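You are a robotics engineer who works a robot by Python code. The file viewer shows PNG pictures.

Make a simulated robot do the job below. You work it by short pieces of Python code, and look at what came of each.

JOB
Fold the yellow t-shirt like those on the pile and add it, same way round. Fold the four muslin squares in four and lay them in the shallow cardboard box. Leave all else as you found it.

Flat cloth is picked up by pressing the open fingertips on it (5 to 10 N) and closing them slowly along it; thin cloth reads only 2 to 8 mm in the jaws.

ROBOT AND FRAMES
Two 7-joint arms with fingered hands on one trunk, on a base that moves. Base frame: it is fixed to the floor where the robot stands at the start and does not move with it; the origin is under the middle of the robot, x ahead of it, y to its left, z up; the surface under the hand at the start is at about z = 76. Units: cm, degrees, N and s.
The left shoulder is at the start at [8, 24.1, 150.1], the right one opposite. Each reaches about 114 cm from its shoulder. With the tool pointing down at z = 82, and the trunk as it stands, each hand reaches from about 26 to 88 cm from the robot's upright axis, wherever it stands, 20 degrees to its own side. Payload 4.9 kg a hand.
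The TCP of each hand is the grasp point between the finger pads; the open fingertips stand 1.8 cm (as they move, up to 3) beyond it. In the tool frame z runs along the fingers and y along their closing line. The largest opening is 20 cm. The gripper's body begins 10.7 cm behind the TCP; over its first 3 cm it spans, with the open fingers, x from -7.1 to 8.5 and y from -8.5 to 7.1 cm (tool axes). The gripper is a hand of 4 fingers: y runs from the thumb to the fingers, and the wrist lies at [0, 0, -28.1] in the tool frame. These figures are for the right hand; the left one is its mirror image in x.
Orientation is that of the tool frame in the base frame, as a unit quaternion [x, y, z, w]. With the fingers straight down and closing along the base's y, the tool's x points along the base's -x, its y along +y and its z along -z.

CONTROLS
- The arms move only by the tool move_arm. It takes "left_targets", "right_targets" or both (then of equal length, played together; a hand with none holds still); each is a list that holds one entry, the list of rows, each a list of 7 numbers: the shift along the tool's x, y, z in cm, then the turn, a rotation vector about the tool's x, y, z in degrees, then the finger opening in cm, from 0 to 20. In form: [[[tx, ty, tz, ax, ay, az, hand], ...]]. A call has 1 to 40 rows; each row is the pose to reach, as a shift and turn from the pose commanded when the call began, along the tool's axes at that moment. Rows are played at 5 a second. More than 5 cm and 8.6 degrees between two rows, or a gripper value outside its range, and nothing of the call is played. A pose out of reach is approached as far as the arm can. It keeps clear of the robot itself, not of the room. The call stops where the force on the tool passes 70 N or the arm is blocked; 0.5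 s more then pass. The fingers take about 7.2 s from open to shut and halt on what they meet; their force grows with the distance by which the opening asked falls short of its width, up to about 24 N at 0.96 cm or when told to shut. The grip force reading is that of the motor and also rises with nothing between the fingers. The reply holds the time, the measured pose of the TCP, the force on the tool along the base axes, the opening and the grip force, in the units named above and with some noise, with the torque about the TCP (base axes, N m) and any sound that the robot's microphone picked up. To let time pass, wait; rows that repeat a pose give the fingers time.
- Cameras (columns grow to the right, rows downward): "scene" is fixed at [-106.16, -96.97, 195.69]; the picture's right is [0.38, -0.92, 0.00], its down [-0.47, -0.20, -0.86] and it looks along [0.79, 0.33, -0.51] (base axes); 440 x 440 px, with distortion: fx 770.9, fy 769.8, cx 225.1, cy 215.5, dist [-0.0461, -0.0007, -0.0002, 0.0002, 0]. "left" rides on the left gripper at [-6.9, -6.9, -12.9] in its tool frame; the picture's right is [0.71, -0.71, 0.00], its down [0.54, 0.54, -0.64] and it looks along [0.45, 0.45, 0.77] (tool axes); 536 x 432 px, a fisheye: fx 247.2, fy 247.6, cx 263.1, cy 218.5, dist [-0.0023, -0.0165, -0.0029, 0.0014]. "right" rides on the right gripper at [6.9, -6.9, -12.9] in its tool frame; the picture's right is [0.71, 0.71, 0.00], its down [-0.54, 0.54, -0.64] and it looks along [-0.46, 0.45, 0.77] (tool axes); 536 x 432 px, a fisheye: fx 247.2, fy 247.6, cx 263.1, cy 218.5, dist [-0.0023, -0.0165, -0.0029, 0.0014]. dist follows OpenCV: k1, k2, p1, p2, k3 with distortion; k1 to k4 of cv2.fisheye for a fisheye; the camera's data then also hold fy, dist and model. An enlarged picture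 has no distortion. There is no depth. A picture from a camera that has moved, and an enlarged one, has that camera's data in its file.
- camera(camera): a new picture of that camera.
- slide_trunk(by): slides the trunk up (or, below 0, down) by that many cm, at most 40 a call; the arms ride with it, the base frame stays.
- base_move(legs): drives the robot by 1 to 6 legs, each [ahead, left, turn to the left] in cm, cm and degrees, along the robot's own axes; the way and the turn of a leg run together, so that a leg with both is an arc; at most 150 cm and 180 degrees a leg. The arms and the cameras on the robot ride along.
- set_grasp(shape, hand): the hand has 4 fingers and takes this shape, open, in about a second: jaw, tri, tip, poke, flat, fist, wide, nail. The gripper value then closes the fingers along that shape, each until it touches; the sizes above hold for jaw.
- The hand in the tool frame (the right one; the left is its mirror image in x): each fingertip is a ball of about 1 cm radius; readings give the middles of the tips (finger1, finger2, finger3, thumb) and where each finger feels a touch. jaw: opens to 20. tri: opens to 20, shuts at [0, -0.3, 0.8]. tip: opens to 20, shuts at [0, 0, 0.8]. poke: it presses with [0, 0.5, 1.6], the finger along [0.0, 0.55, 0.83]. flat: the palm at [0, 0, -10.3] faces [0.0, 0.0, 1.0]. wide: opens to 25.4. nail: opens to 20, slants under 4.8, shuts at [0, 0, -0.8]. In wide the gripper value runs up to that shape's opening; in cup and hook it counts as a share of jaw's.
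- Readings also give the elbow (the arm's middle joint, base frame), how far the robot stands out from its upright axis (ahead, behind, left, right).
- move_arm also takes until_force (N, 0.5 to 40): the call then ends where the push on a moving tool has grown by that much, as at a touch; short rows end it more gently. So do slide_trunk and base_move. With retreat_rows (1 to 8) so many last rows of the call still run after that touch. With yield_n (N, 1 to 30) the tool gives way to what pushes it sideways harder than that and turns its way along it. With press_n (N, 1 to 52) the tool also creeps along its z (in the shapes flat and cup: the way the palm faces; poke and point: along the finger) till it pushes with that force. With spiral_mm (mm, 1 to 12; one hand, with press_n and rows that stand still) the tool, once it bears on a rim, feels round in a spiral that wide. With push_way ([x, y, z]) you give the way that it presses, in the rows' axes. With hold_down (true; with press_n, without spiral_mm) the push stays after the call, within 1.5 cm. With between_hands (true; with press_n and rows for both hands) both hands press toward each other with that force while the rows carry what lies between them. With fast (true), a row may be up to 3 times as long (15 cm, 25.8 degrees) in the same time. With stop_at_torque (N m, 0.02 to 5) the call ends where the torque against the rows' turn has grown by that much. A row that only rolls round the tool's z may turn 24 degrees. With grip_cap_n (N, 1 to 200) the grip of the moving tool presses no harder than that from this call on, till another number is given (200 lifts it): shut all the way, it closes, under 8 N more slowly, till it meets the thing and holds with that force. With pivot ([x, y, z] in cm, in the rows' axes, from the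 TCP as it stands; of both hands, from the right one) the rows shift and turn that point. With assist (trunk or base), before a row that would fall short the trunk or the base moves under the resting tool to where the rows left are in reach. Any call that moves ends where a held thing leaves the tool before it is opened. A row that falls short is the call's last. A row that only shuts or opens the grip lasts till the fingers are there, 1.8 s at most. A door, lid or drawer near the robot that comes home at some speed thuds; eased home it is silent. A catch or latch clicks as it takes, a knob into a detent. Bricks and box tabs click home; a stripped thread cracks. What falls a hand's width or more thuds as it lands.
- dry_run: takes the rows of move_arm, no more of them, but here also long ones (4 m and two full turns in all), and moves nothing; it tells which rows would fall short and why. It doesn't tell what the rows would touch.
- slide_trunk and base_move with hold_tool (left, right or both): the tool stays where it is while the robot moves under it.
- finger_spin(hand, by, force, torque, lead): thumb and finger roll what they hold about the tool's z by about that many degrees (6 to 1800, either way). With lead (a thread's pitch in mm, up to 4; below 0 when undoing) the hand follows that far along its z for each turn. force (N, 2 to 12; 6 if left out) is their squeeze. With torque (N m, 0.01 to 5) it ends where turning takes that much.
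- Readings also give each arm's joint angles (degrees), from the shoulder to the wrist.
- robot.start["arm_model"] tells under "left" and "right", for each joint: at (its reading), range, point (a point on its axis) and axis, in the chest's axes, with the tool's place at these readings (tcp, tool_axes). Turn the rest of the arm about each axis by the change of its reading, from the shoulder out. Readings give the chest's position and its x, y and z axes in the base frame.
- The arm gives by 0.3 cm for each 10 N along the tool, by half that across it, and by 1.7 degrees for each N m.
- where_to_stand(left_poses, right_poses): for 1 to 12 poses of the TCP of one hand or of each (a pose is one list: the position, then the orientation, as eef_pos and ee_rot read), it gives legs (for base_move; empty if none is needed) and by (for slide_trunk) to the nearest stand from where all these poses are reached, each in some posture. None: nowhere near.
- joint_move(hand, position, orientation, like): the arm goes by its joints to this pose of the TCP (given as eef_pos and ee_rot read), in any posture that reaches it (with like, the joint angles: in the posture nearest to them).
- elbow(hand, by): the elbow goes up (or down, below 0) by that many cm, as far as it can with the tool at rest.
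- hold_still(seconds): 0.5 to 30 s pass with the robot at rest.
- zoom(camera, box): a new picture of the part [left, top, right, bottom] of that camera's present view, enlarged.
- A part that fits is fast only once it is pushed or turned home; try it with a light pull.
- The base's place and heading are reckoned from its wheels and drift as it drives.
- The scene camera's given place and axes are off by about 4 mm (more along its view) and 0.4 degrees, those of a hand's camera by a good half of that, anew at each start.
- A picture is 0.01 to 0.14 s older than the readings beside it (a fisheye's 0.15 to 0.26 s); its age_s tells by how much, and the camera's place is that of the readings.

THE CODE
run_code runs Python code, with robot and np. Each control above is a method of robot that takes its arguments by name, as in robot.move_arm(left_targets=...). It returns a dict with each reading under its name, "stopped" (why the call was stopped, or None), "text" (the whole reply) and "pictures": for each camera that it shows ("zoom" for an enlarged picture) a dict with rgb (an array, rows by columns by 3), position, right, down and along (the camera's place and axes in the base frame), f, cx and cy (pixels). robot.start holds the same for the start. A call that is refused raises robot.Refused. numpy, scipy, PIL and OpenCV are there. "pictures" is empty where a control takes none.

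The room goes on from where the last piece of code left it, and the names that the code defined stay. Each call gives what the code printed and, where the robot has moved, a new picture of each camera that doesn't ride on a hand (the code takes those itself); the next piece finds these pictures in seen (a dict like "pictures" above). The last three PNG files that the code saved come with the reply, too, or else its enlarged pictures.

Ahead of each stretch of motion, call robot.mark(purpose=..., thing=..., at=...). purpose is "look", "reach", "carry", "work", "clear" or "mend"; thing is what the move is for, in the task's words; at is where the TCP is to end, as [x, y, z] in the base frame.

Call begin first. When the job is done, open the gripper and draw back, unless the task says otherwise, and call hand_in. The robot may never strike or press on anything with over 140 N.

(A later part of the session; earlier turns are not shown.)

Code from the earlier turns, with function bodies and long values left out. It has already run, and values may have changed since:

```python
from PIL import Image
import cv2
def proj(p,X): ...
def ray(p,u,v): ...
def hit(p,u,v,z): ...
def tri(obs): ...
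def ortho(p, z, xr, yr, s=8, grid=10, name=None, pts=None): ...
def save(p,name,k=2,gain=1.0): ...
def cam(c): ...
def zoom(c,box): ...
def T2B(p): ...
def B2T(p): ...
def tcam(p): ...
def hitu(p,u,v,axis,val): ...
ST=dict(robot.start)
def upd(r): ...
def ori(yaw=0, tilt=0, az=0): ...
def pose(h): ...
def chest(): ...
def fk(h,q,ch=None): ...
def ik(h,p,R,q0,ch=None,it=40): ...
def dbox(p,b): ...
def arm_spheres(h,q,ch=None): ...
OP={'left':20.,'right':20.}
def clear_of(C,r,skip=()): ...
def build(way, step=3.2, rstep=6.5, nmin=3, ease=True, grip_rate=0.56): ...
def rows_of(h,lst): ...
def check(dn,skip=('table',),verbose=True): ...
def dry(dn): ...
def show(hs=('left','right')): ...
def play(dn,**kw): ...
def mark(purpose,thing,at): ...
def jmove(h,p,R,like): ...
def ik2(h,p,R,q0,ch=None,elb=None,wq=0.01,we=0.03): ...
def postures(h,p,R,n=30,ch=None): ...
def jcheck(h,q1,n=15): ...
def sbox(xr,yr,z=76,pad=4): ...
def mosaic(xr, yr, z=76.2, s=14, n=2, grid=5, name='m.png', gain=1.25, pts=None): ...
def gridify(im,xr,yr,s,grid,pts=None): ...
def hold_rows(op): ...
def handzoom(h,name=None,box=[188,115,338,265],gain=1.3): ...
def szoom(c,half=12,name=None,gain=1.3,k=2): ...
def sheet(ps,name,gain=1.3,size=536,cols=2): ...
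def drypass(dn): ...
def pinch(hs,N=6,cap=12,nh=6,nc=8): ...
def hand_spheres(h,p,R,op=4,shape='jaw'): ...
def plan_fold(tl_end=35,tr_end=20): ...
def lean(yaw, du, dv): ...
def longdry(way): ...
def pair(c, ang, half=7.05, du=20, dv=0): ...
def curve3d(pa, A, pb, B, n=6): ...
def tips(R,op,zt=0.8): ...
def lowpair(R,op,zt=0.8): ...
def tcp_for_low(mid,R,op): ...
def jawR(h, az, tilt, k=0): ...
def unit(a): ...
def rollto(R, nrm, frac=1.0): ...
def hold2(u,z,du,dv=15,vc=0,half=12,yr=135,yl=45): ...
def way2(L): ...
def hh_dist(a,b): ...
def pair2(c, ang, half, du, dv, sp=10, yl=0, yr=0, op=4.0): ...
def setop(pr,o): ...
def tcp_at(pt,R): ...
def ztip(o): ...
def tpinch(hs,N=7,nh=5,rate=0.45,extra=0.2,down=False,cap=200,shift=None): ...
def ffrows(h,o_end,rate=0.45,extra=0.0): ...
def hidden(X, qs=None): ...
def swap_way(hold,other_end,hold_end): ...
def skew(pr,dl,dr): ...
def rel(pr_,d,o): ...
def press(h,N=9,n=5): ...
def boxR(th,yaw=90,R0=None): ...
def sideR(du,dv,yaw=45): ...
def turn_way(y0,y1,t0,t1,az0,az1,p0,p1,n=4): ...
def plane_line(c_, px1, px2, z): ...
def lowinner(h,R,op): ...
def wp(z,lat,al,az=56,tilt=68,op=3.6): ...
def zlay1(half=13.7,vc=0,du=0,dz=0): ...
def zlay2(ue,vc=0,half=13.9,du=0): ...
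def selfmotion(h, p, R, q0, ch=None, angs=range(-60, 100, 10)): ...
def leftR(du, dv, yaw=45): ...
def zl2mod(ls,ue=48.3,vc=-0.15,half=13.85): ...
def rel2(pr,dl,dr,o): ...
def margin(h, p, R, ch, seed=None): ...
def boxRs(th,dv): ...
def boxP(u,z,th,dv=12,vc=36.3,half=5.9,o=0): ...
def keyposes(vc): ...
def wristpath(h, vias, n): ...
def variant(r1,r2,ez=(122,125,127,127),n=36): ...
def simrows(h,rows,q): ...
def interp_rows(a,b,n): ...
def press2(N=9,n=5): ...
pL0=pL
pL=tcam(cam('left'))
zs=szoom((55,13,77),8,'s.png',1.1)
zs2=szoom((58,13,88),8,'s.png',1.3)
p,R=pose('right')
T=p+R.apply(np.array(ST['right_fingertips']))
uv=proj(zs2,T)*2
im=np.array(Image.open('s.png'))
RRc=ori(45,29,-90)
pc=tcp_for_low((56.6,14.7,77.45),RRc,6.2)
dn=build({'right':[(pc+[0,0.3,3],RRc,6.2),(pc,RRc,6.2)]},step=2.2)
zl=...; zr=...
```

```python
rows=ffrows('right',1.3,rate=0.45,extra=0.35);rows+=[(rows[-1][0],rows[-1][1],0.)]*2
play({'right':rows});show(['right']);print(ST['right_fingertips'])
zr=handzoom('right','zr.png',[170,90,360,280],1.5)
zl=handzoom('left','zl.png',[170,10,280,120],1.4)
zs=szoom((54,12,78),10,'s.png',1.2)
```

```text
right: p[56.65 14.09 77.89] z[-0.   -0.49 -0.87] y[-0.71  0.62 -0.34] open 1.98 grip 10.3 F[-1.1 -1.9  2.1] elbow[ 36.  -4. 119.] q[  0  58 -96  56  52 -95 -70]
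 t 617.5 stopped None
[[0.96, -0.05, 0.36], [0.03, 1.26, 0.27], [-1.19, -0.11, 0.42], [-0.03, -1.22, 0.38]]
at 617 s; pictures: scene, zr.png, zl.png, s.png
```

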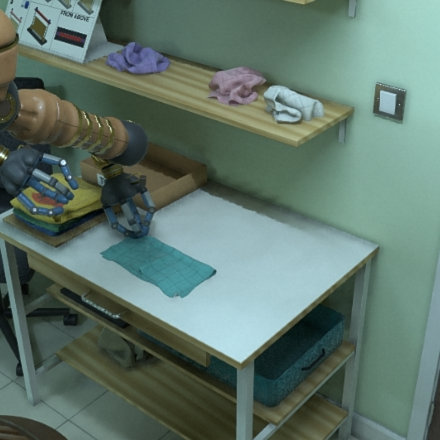

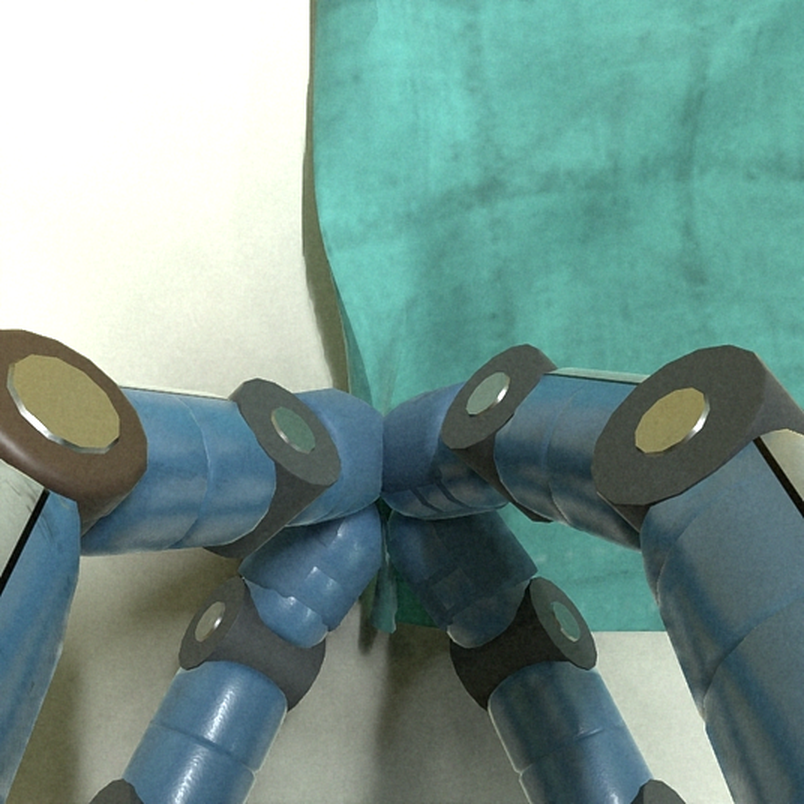

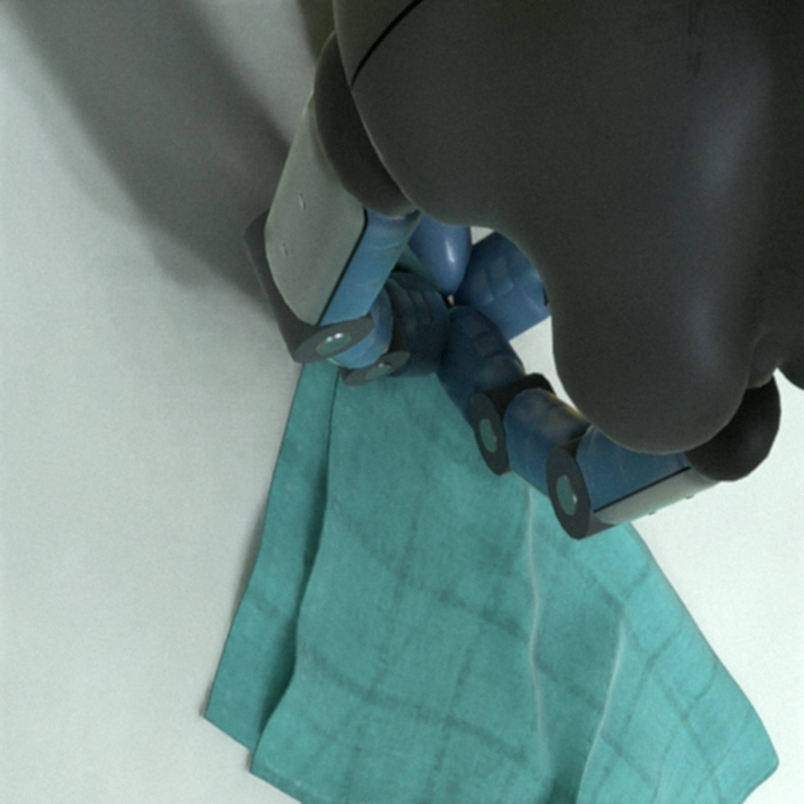

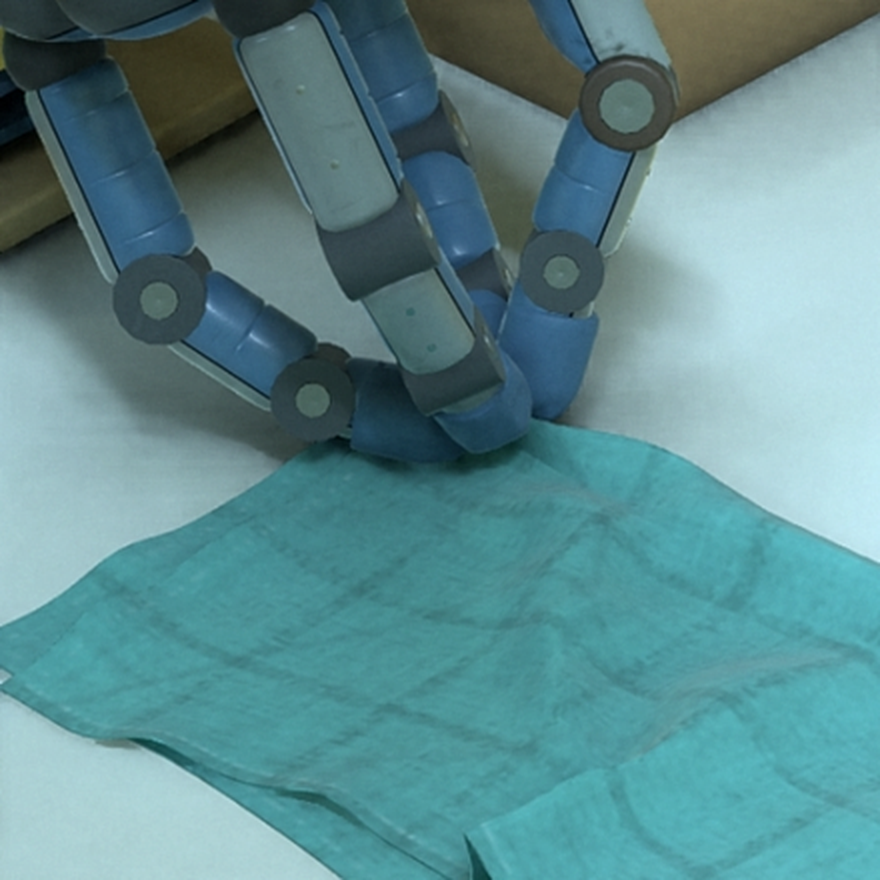

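```python
OP['right']=0
dn=build({'right':[((56.2,13.6,81),ori(45,26,-90),0),((55,11.5,86),ori(45,20,-90),0)]},step=1.8);check(dn)
mark('work','teal muslin square',(55,11.5,86))
play(dn);show(['right'])
zr=handzoom('right','zr.png',[170,90,360,280],1.5)
zs=szoom((52,6,82),16,'s.png',1.2)
```

```text
check right hand (5.2, 'pile', 0) arm (10.2, 'shelf', 4) ikerr 0 q [ 16.  61. -95.  80.  54. -99. -67.]
 rows 7 hand-hand (7.9, 0)
 right: p[55.21 11.79 85.43] z[ 0.01 -0.35 -0.94] y[-0.71  0.66 -0.25] open 1.35 grip 0.1 F[-1.  -1.5  0.8] elbow[ 36. -15. 121.] q[ 15  61 -96  80  54 -99 -66]
 t 619.0 stopped stopped in row 6 (right hand): the held thing left the tool; the commanded pose is now the measured one
at 619 s; pictures: scene, zr.png, s.png
```

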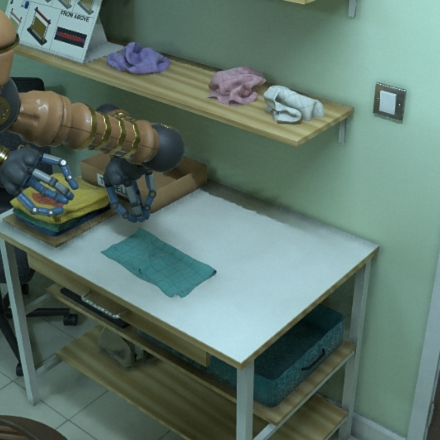

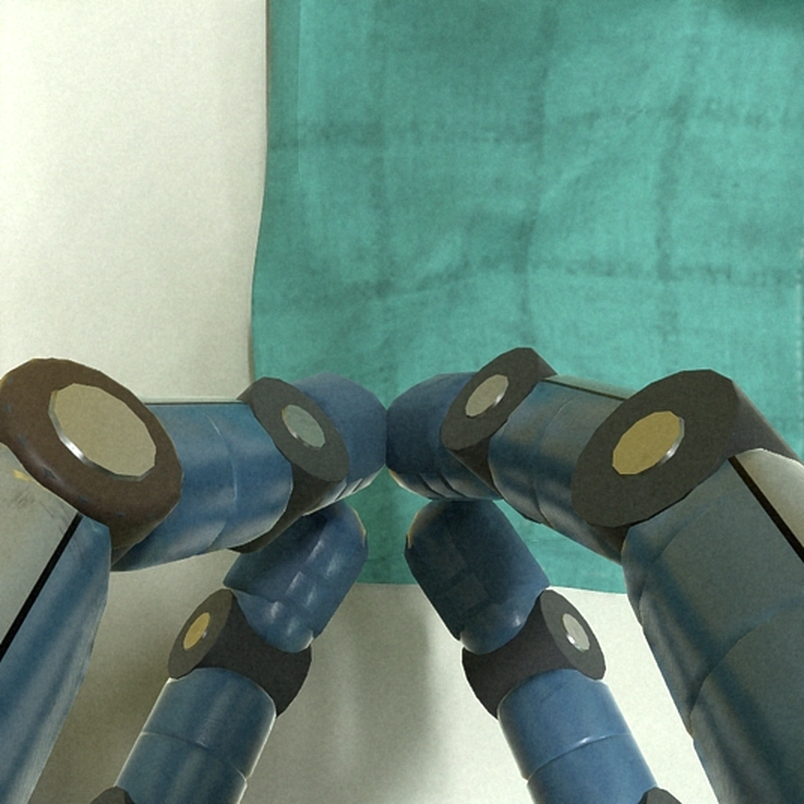

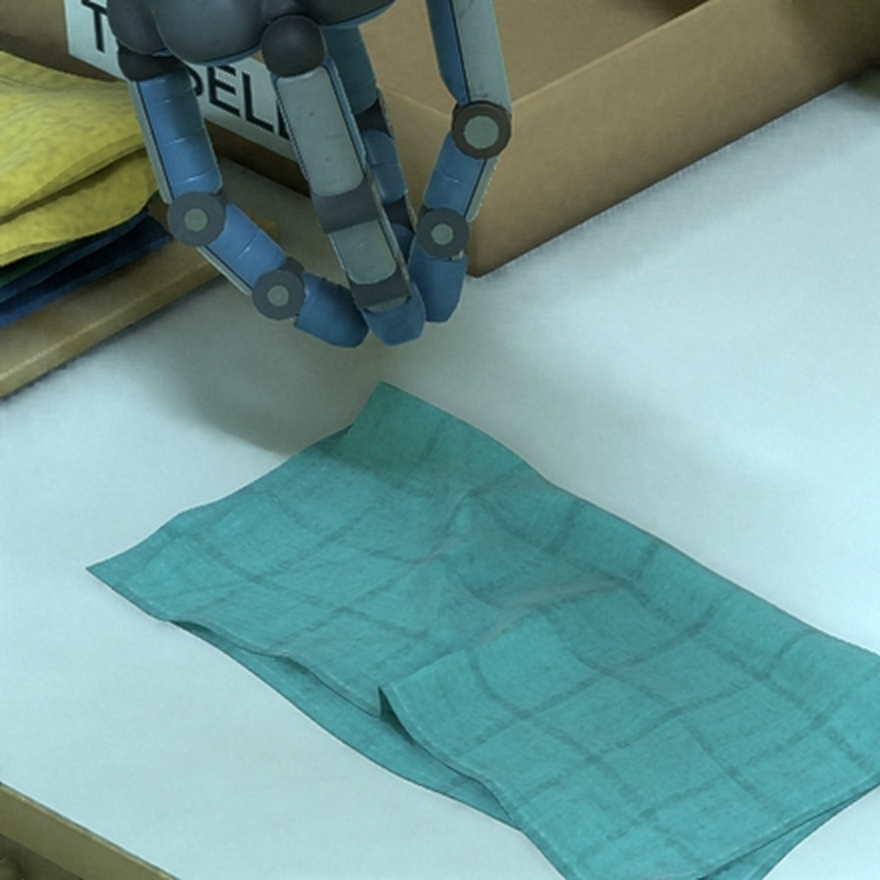

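```python
zl=handzoom('left','zl.png',[160,10,290,140],1.4)
print('M1',tri([(zs,385/2,381/2),(zl,393/1.5,176/1.5)]))
print([hit(zr,a/1.5,b/1.5,77.3).round(2) for a,b in [(252,350),(262,230),(268,100)]],[hit(zr,a/1.5,b/1.5,76.4).round(2) for a,b in [(380,584),(620,592)]])
```

```text
M1 (array([58.29, 16.04, 77.07]), [0.69, 0.69])
[array([58.88,  9.88, 77.3 ]), array([58.48,  6.94, 77.3 ]), array([58.19,  4.02, 77.3 ])] [array([55.59, 16.77, 76.4 ]), array([48.49, 17.01, 76.4 ])]
at 619 s; pictures: zl.png
```

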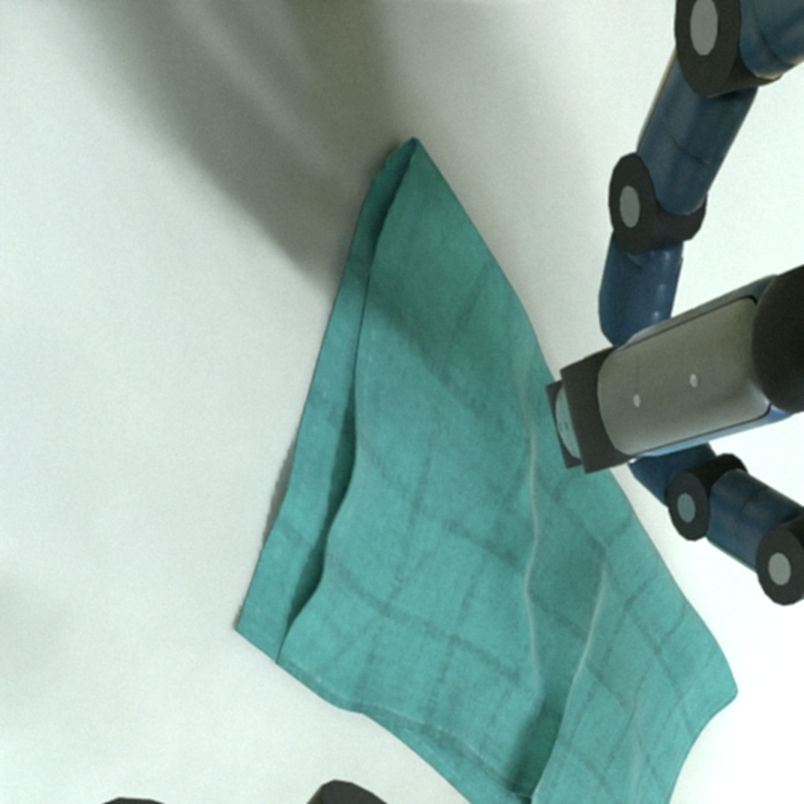

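```python
M,e=tri([(zs,385/2,381/2),(zl,415/1.5,138/1.5)]);print(M,e)
OP['right']=1.35
RRc=ori(45,25,-90);op=6.8;s_=(1+op/2)/np.sqrt(2)
inner_u=M[0]+0.2-4.2;pc=tcp_for_low((inner_u+s_,M[1]-2.2,77.45),RRc,op);print(pc,inner_u,inner_u+2*s_)
dn=build({'right':[(pc+[0,0,2.5],RRc,op),(pc,RRc,op)]},step=2.2);check(dn)
if drypass(dn):
    mark('mend','teal muslin square',pc)
    play(dn);press('right',8,4)
    zr=handzoom('right','zr.png',[170,90,360,280],1.5)
```

```text
[58.86 16.13 77.25] [0.16, 0.16]
[57.97126984 11.44832653 79.48992568] 54.86 61.08253967444162
 check right hand (5.1, 'boxR', 10) arm (8.3, 'shelf', 6) ikerr 0 q [  7.  59. -96.  63.  53. -94. -72.]
 rows 13 hand-hand (8.4, 0)
 right: p[57.99 11.56 79.16] z[ 0.   -0.42 -0.91] y[-0.71  0.64 -0.3 ] open 6.75 grip 0.0 F[-2.4 -1.2  5.5] elbow[ 36.  -9. 119.] q[  7  59 -96  63  52 -94 -71]
 t 623.8 stopped None
  tips [[54.88, 8.43, 79.68], [54.98, 13.8, 77.2], [61.16, 13.82, 77.18], [61.1, 8.43, 79.7]]
at 624 s; pictures: scene, zr.png
```

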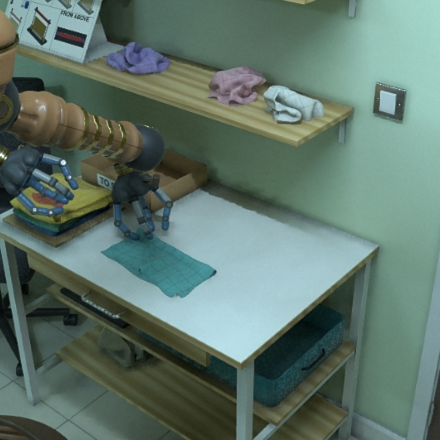

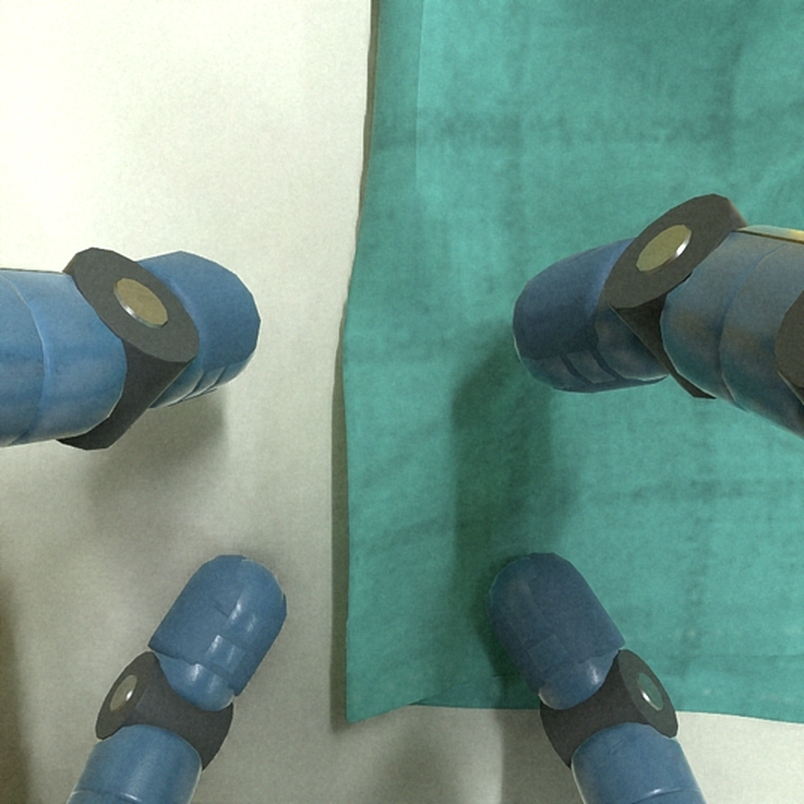

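```python
def pinrows(h,k,o_end=1.0,rate=0.4,extra=0.3):
    # close with fingertip k (of tips()) standing still
    p,R=pose(h);fix=p+tips(R,OP[h])[k];n=int(np.ceil((OP[h]-o_end)/rate))
    return [(fix-tips(R,o)[k]-[0,0,extra*(i+1)/n],R,float(o)) for i,o in enumerate(np.linspace(OP[h],o_end,n+1)[1:])]
p,R=pose('right');T=p+tips(R,OP['right']);k=min(np.argsort(T[:,2])[:2],key=lambda i:T[i,0]);print(k,T[k])
rows=pinrows('right',k,1.3,0.4,0.4);rows+=[(rows[-1][0],rows[-1][1],0.)]*3
mark('work','teal muslin square',rows[-1][0])
play({'right':rows});show(['right']);print(ST['right_fingertips'])
zr=handzoom('right','zr.png',[170,90,360,280],1.5)
zl=handzoom('left','zl.png',[170,10,280,120],1.4)
zs=szoom((54,12,78),10,'s.png',1.2)
```

```text
1 [54.88379442 14.04903367 77.1164635 ]
 right: p[56.06 13.25 77.77] z[ 0.   -0.42 -0.91] y[-0.71  0.64 -0.3 ] open 1.86 grip 12.1 F[-0.9 -1.4  3.9] elbow[ 35.  -8. 118.] q[  6  57 -95  63  51 -94 -70]
 t 627.7 stopped None
[[0.98, -0.17, 0.27], [0.23, 1.1, 0.38], [-1.17, -0.29, 0.41], [0.01, -1.17, 0.42]]
at 628 s; pictures: scene, zr.png, zl.png, s.png
```

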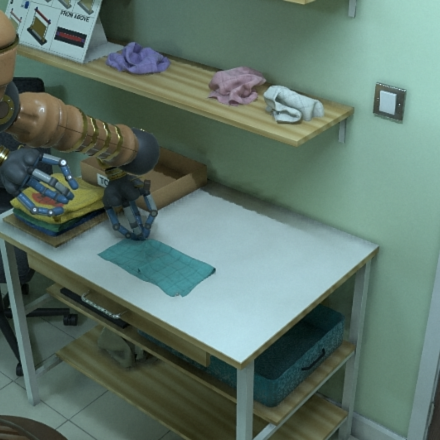

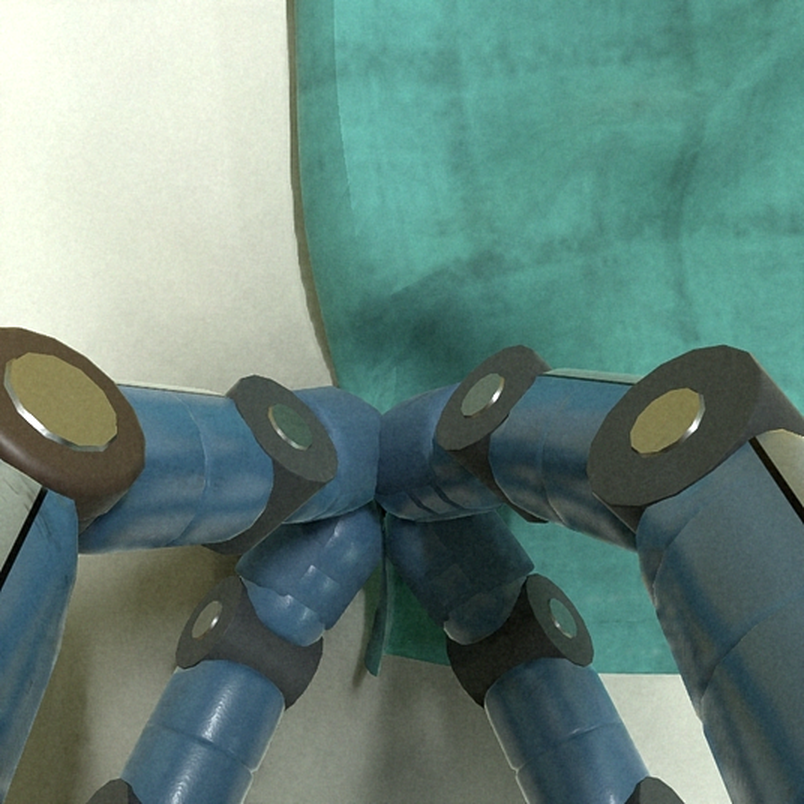

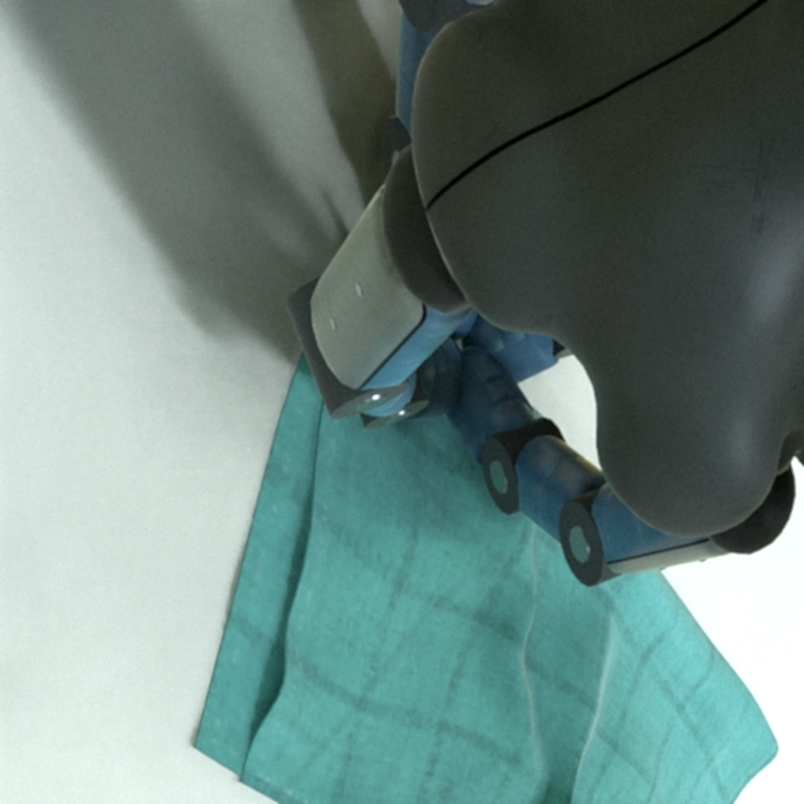

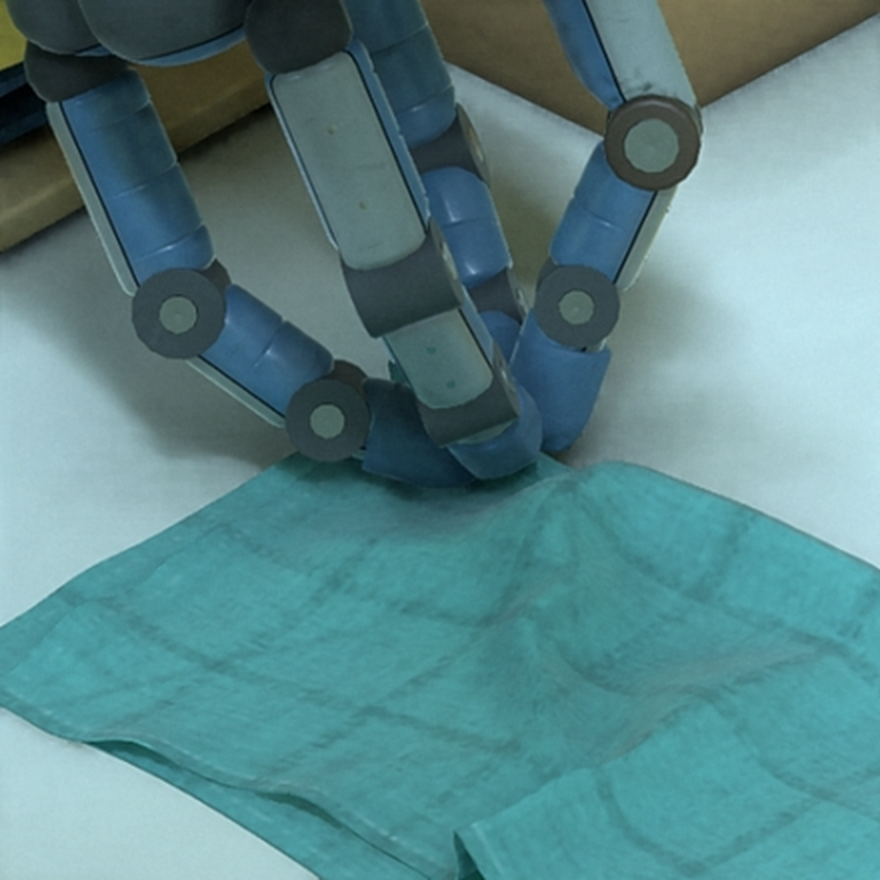

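```python
print(tri([(zs,393/2,362/2),(zr,375/1.5,675/1.5)]))
p,R=pose('right');print((p+R.apply(np.array(ST['right_fingertips']))).round(2).tolist())
print([l for l in ST['text'].split('\n') if 'touch' in l or 'feel' in l])
z2=handzoom('right','zr.png',[225,170,305,270],2.2)
```

```text
(array([56.45, 16.47, 77.28]), [0.17, 0.17])
[[55.48, 12.4, 77.87], [55.12, 13.64, 77.16], [57.09, 13.63, 77.14], [56.87, 12.31, 77.74]]
[]
at 628 s; pictures: zr.png
```

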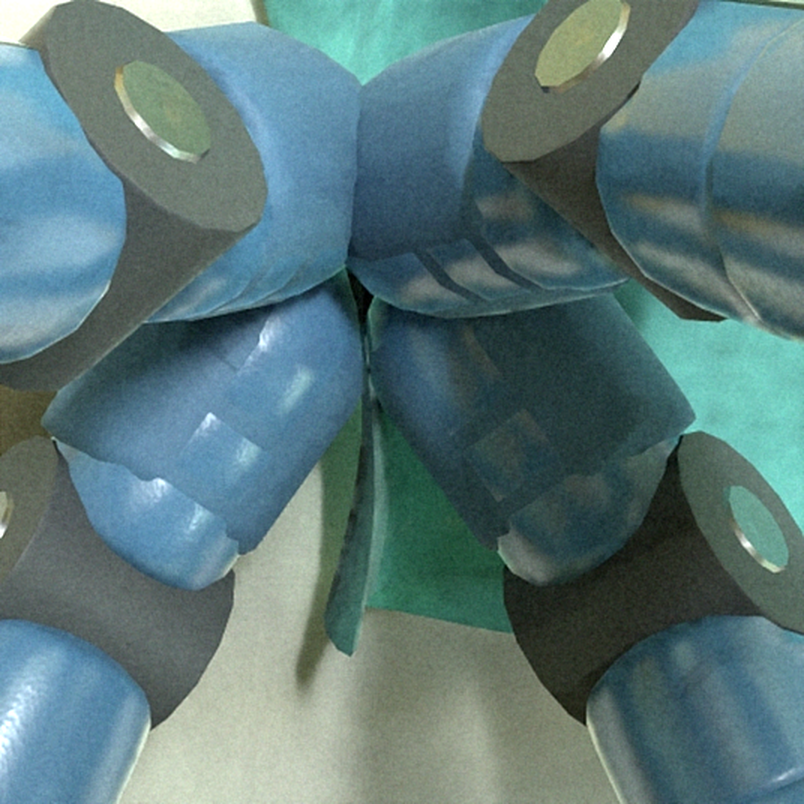

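```python
OP['right']=1.9
p,R=pose('right');op=13.0;s_=(1+op/2)/np.sqrt(2)
pc=tcp_for_low((59.0-s_,13.6,79.0),RRc,op)
dn=build({'right':[(p+[0.5,-0.4,1.0],RRc,3.6),(pc,RRc,op)]},step=2.2);check(dn)
if drypass(dn):
    mark('mend','teal muslin square',pc)
    play(dn);show(['right'])
    zr=handzoom('right','zr.png',[150,90,400,340],1.5)
    zl=handzoom('left','zl.png',[160,10,290,140],1.4)
    zs=szoom((52,10,78),12,'s.png',1.2)
```

```text
check right hand (6.4, 'boxR', 6) arm (11.0, 'shelf', 10) ikerr 0 q [  16.   58.  -98.   78.   51. -100.  -67.]
 rows 22 hand-hand (8.3, 21)
 right: p[53.71  9.12 81.97] z[-0.   -0.42 -0.91] y[-0.71  0.64 -0.3 ] open 12.93 grip 0.2 F[-2.  -1.3  0.7] elbow[ 35. -15. 119.] q[  16   58  -98   78   51 -100  -66]
 t 632.5 stopped None
at 632 s; pictures: scene, zr.png, zl.png, s.png
```

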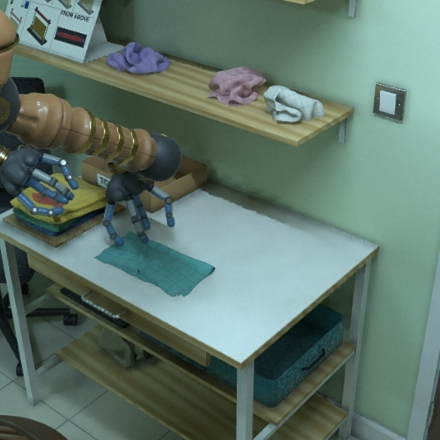

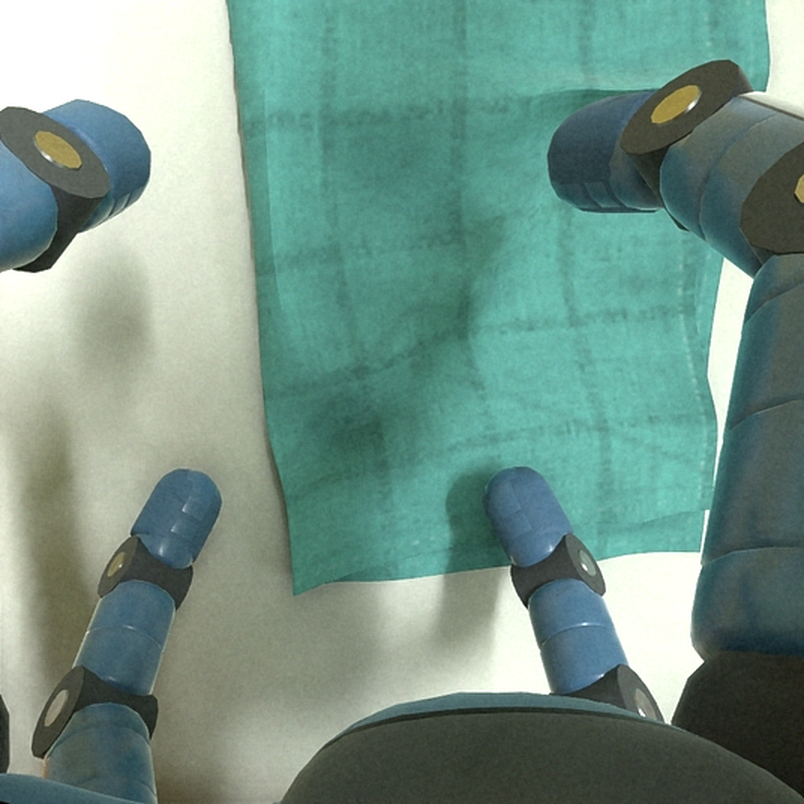

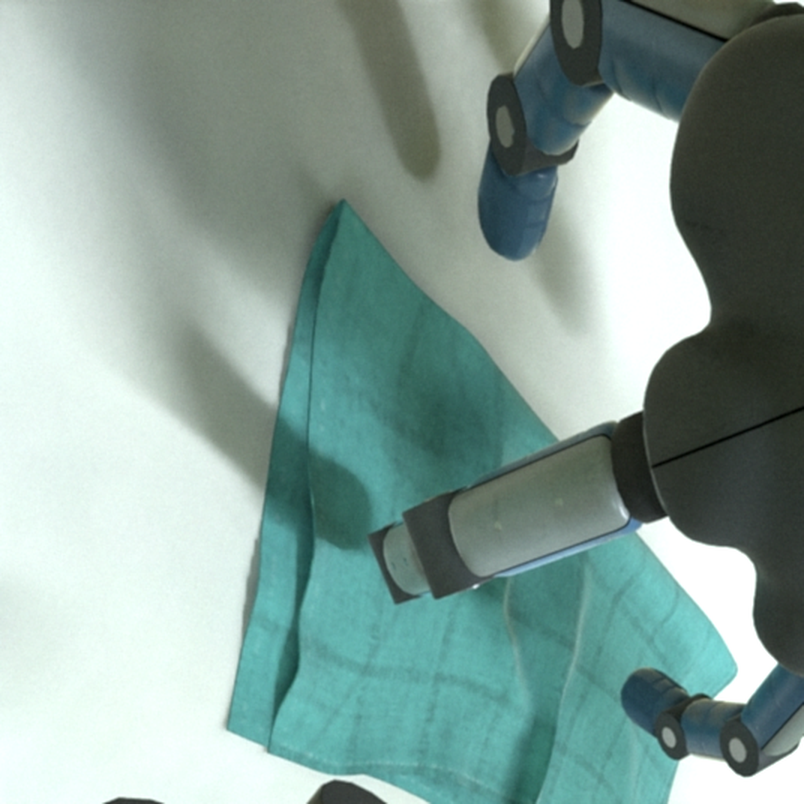

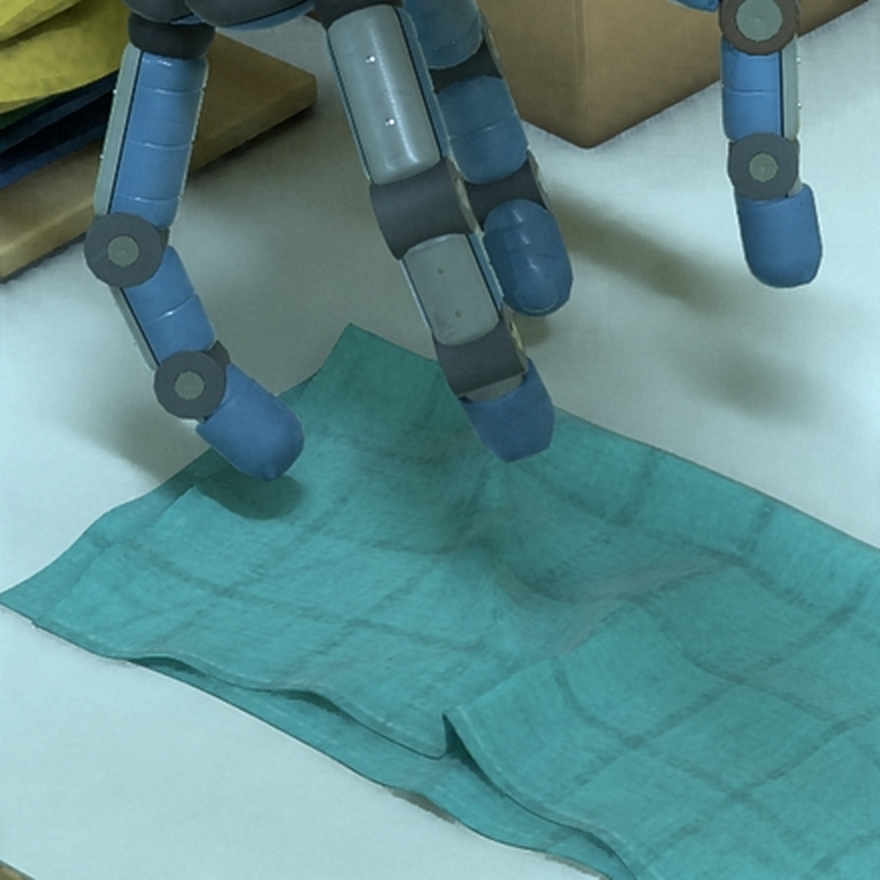

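```python
M,e=tri([(zs,350/2,323/2),(zl,343/1.5,199/1.5),(zr,293/1.5,596/1.5)]);print(M,e)
print('crease',[hit(zr,a/1.5,b/1.5,77.1).round(2) for a,b in [(286,500),(268,440)]],'top edge',[hit(zl,a/1.5,b/1.5,76.6).round(1) for a,b in [(312,400),(314,540),(300,650),(268,752)]])
outer=hit(zr,286/1.5,500/1.5,77.1)[0]+1.35
pc=tcp_for_low((outer-s_,13.5,77.45),RRc,op)
dn=build({'right':[(pc+[0,0,1.0],RRc,op),(pc,RRc,op)]},step=1.5);check(dn)
mark('mend','teal muslin square',pc)
play(dn);press('right',10,4)
p,R=pose('right');T=p+tips(R,OP['right']);k=max(np.argsort(T[:,2])[:2],key=lambda i:T[i,0])
rows=pinrows('right',k,3.4,0.54,0.25)
mark('work','teal muslin square',rows[-1][0])
r2=[(rows[-1][0]+tips(R,3.4)[k]-tips(R,o)[k]-[0,0,0.05*(i+1)],R,o) for i,o in enumerate([2.85,2.3,1.75,1.3])];r2+=[(r2[-1][0],R,0.)]*2
play({'right':rows+r2});show(['right']);print(ST['right_fingertips'])
zr=handzoom('right','zr.png',[170,90,360,280],1.5)
zl=handzoom('left','zl.png',[160,10,290,140],1.4)
zs=szoom((52,10,78),12,'s.png',1.2)
```

```text
[55.88 17.81 77.09] [0.17, 0.17, 0.21]
crease [array([56.07, 14.27, 77.1 ]), array([56.62, 12.07, 77.1 ])] top edge [array([51. , 16.8, 76.6]), array([47.6, 15.5, 76.6]), array([44.3, 15. , 76.6]), array([40.8, 15.2, 76.6])]
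 check right hand (9.7, 'boxR', 0) arm (13.4, 'shelf', 0) ikerr 0 q [  17.   57. -100.   79.   50.  -99.  -66.]
 rows 4 hand-hand (7.0, 1)
 right: p[52.09  9.1  80.14] z[ 0.   -0.42 -0.91] y[-0.71  0.64 -0.29] open 12.87 grip 0.1 F[-2.3 -1.   8.1] elbow[ 34. -15. 118.] q[ 16  57 -99  79  49 -99 -66]
 t 634.9 stopped None
  tips [[46.94, 4.01, 81.48], [46.77, 13.34, 77.26], [57.25, 13.46, 77.3], [57.35, 4.05, 81.56]]
 right: p[56.26 12.77 77.78] z[ 0.   -0.42 -0.91] y[-0.71  0.64 -0.3 ] open 2.31 grip 24.2 F[-1.8 -1.4  4.5] elbow[ 35.  -8. 118.] q[  6  57 -95  63  50 -94 -70]
 t 640.5 stopped None
[[0.75, -0.09, 0.16], [0.2, 1.11, 0.29], [-0.98, -0.37, 0.25], [0.07, -1.3, 0.31]]
at 640 s; pictures: scene, zr.png, zl.png, s.png
```

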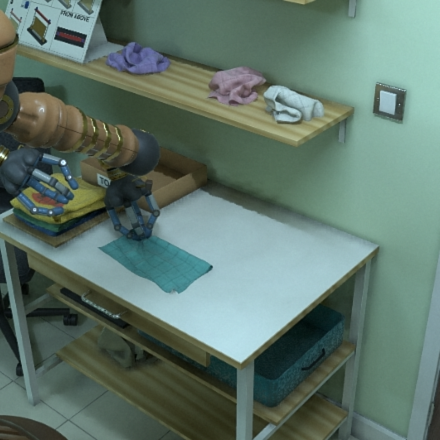

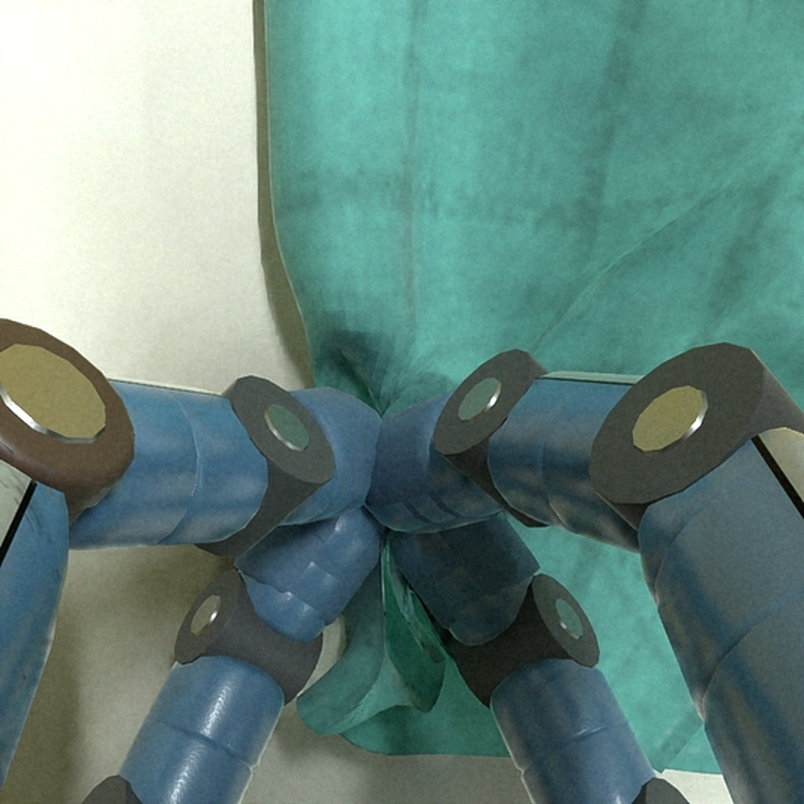

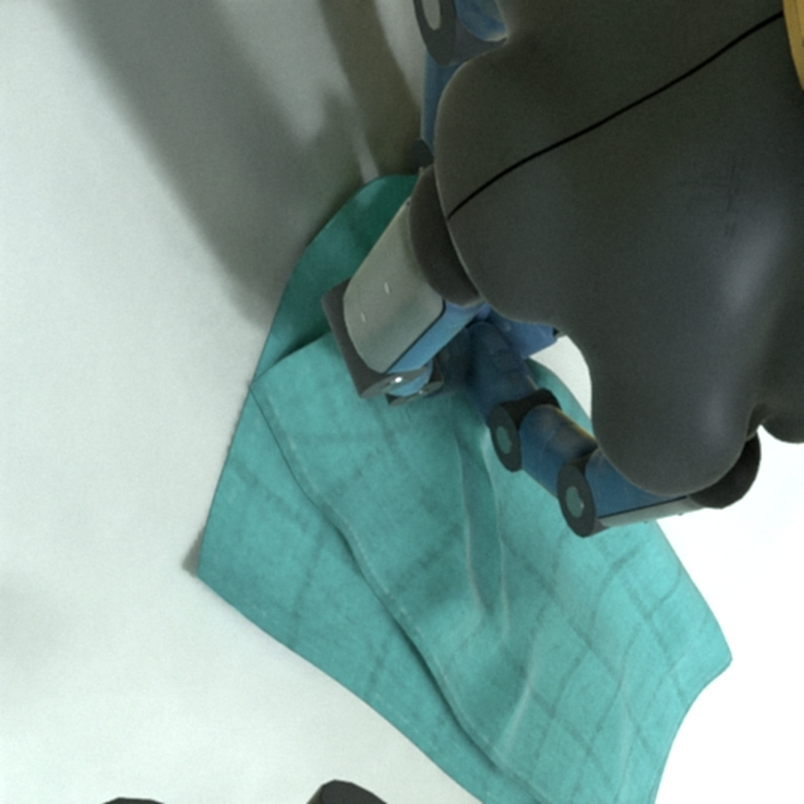

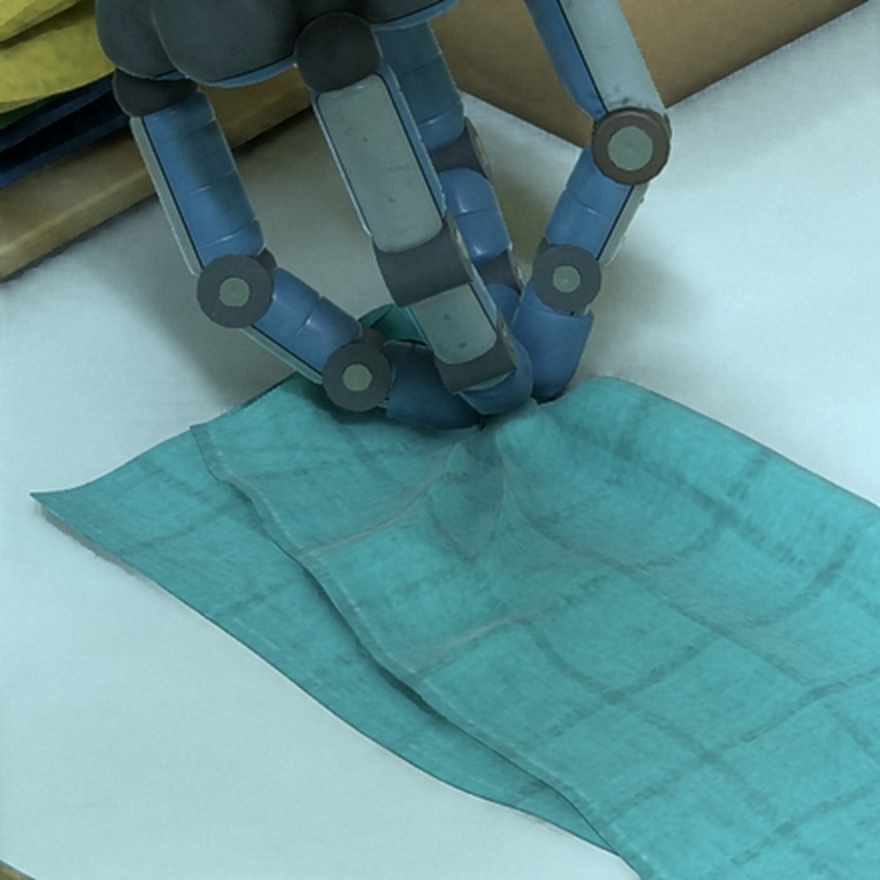

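```python
fw=rows+r2[:4];p,R=pose('right');last=fw[-1][0]
back=[(p+(a[0]-last),R,a[2]) for a in fw[::-1] if 2.6<a[2]<9.4]
print([round(a[2],1) for a in back])
OP['right']=2.3
mark('mend','teal muslin square',back[-1][0])
play({'right':back});show(['right']);p,R=pose('right');print((p+R.apply(np.array(ST['right_fingertips']))).round(2).tolist())
zr=handzoom('right','zr.png',[160,110,380,330],1.5)
zl=handzoom('left','zl.png',[160,10,290,140],1.4)
zs=szoom((52,10,78),12,'s.png',1.2)
```

```text
[2.9, 3.4, 3.9, 4.5, 5.0, 5.5, 6.1, 6.6, 7.1, 7.7, 8.2, 8.7, 9.3]
 right: p[53.51 10.3  79.74] z[ 0.   -0.41 -0.91] y[-0.71  0.64 -0.29] open 9.48 grip 0.1 F[ 0.3 -4.1 17. ] elbow[ 35. -13. 118.] q[ 14  56 -97  75  49 -98 -67]
 t 643.6 stopped None
[[49.53, 6.38, 80.64], [49.28, 13.88, 77.22], [57.83, 13.94, 77.31], [57.51, 6.34, 80.62]]
at 644 s; pictures: scene, zr.png, zl.png, s.png
```

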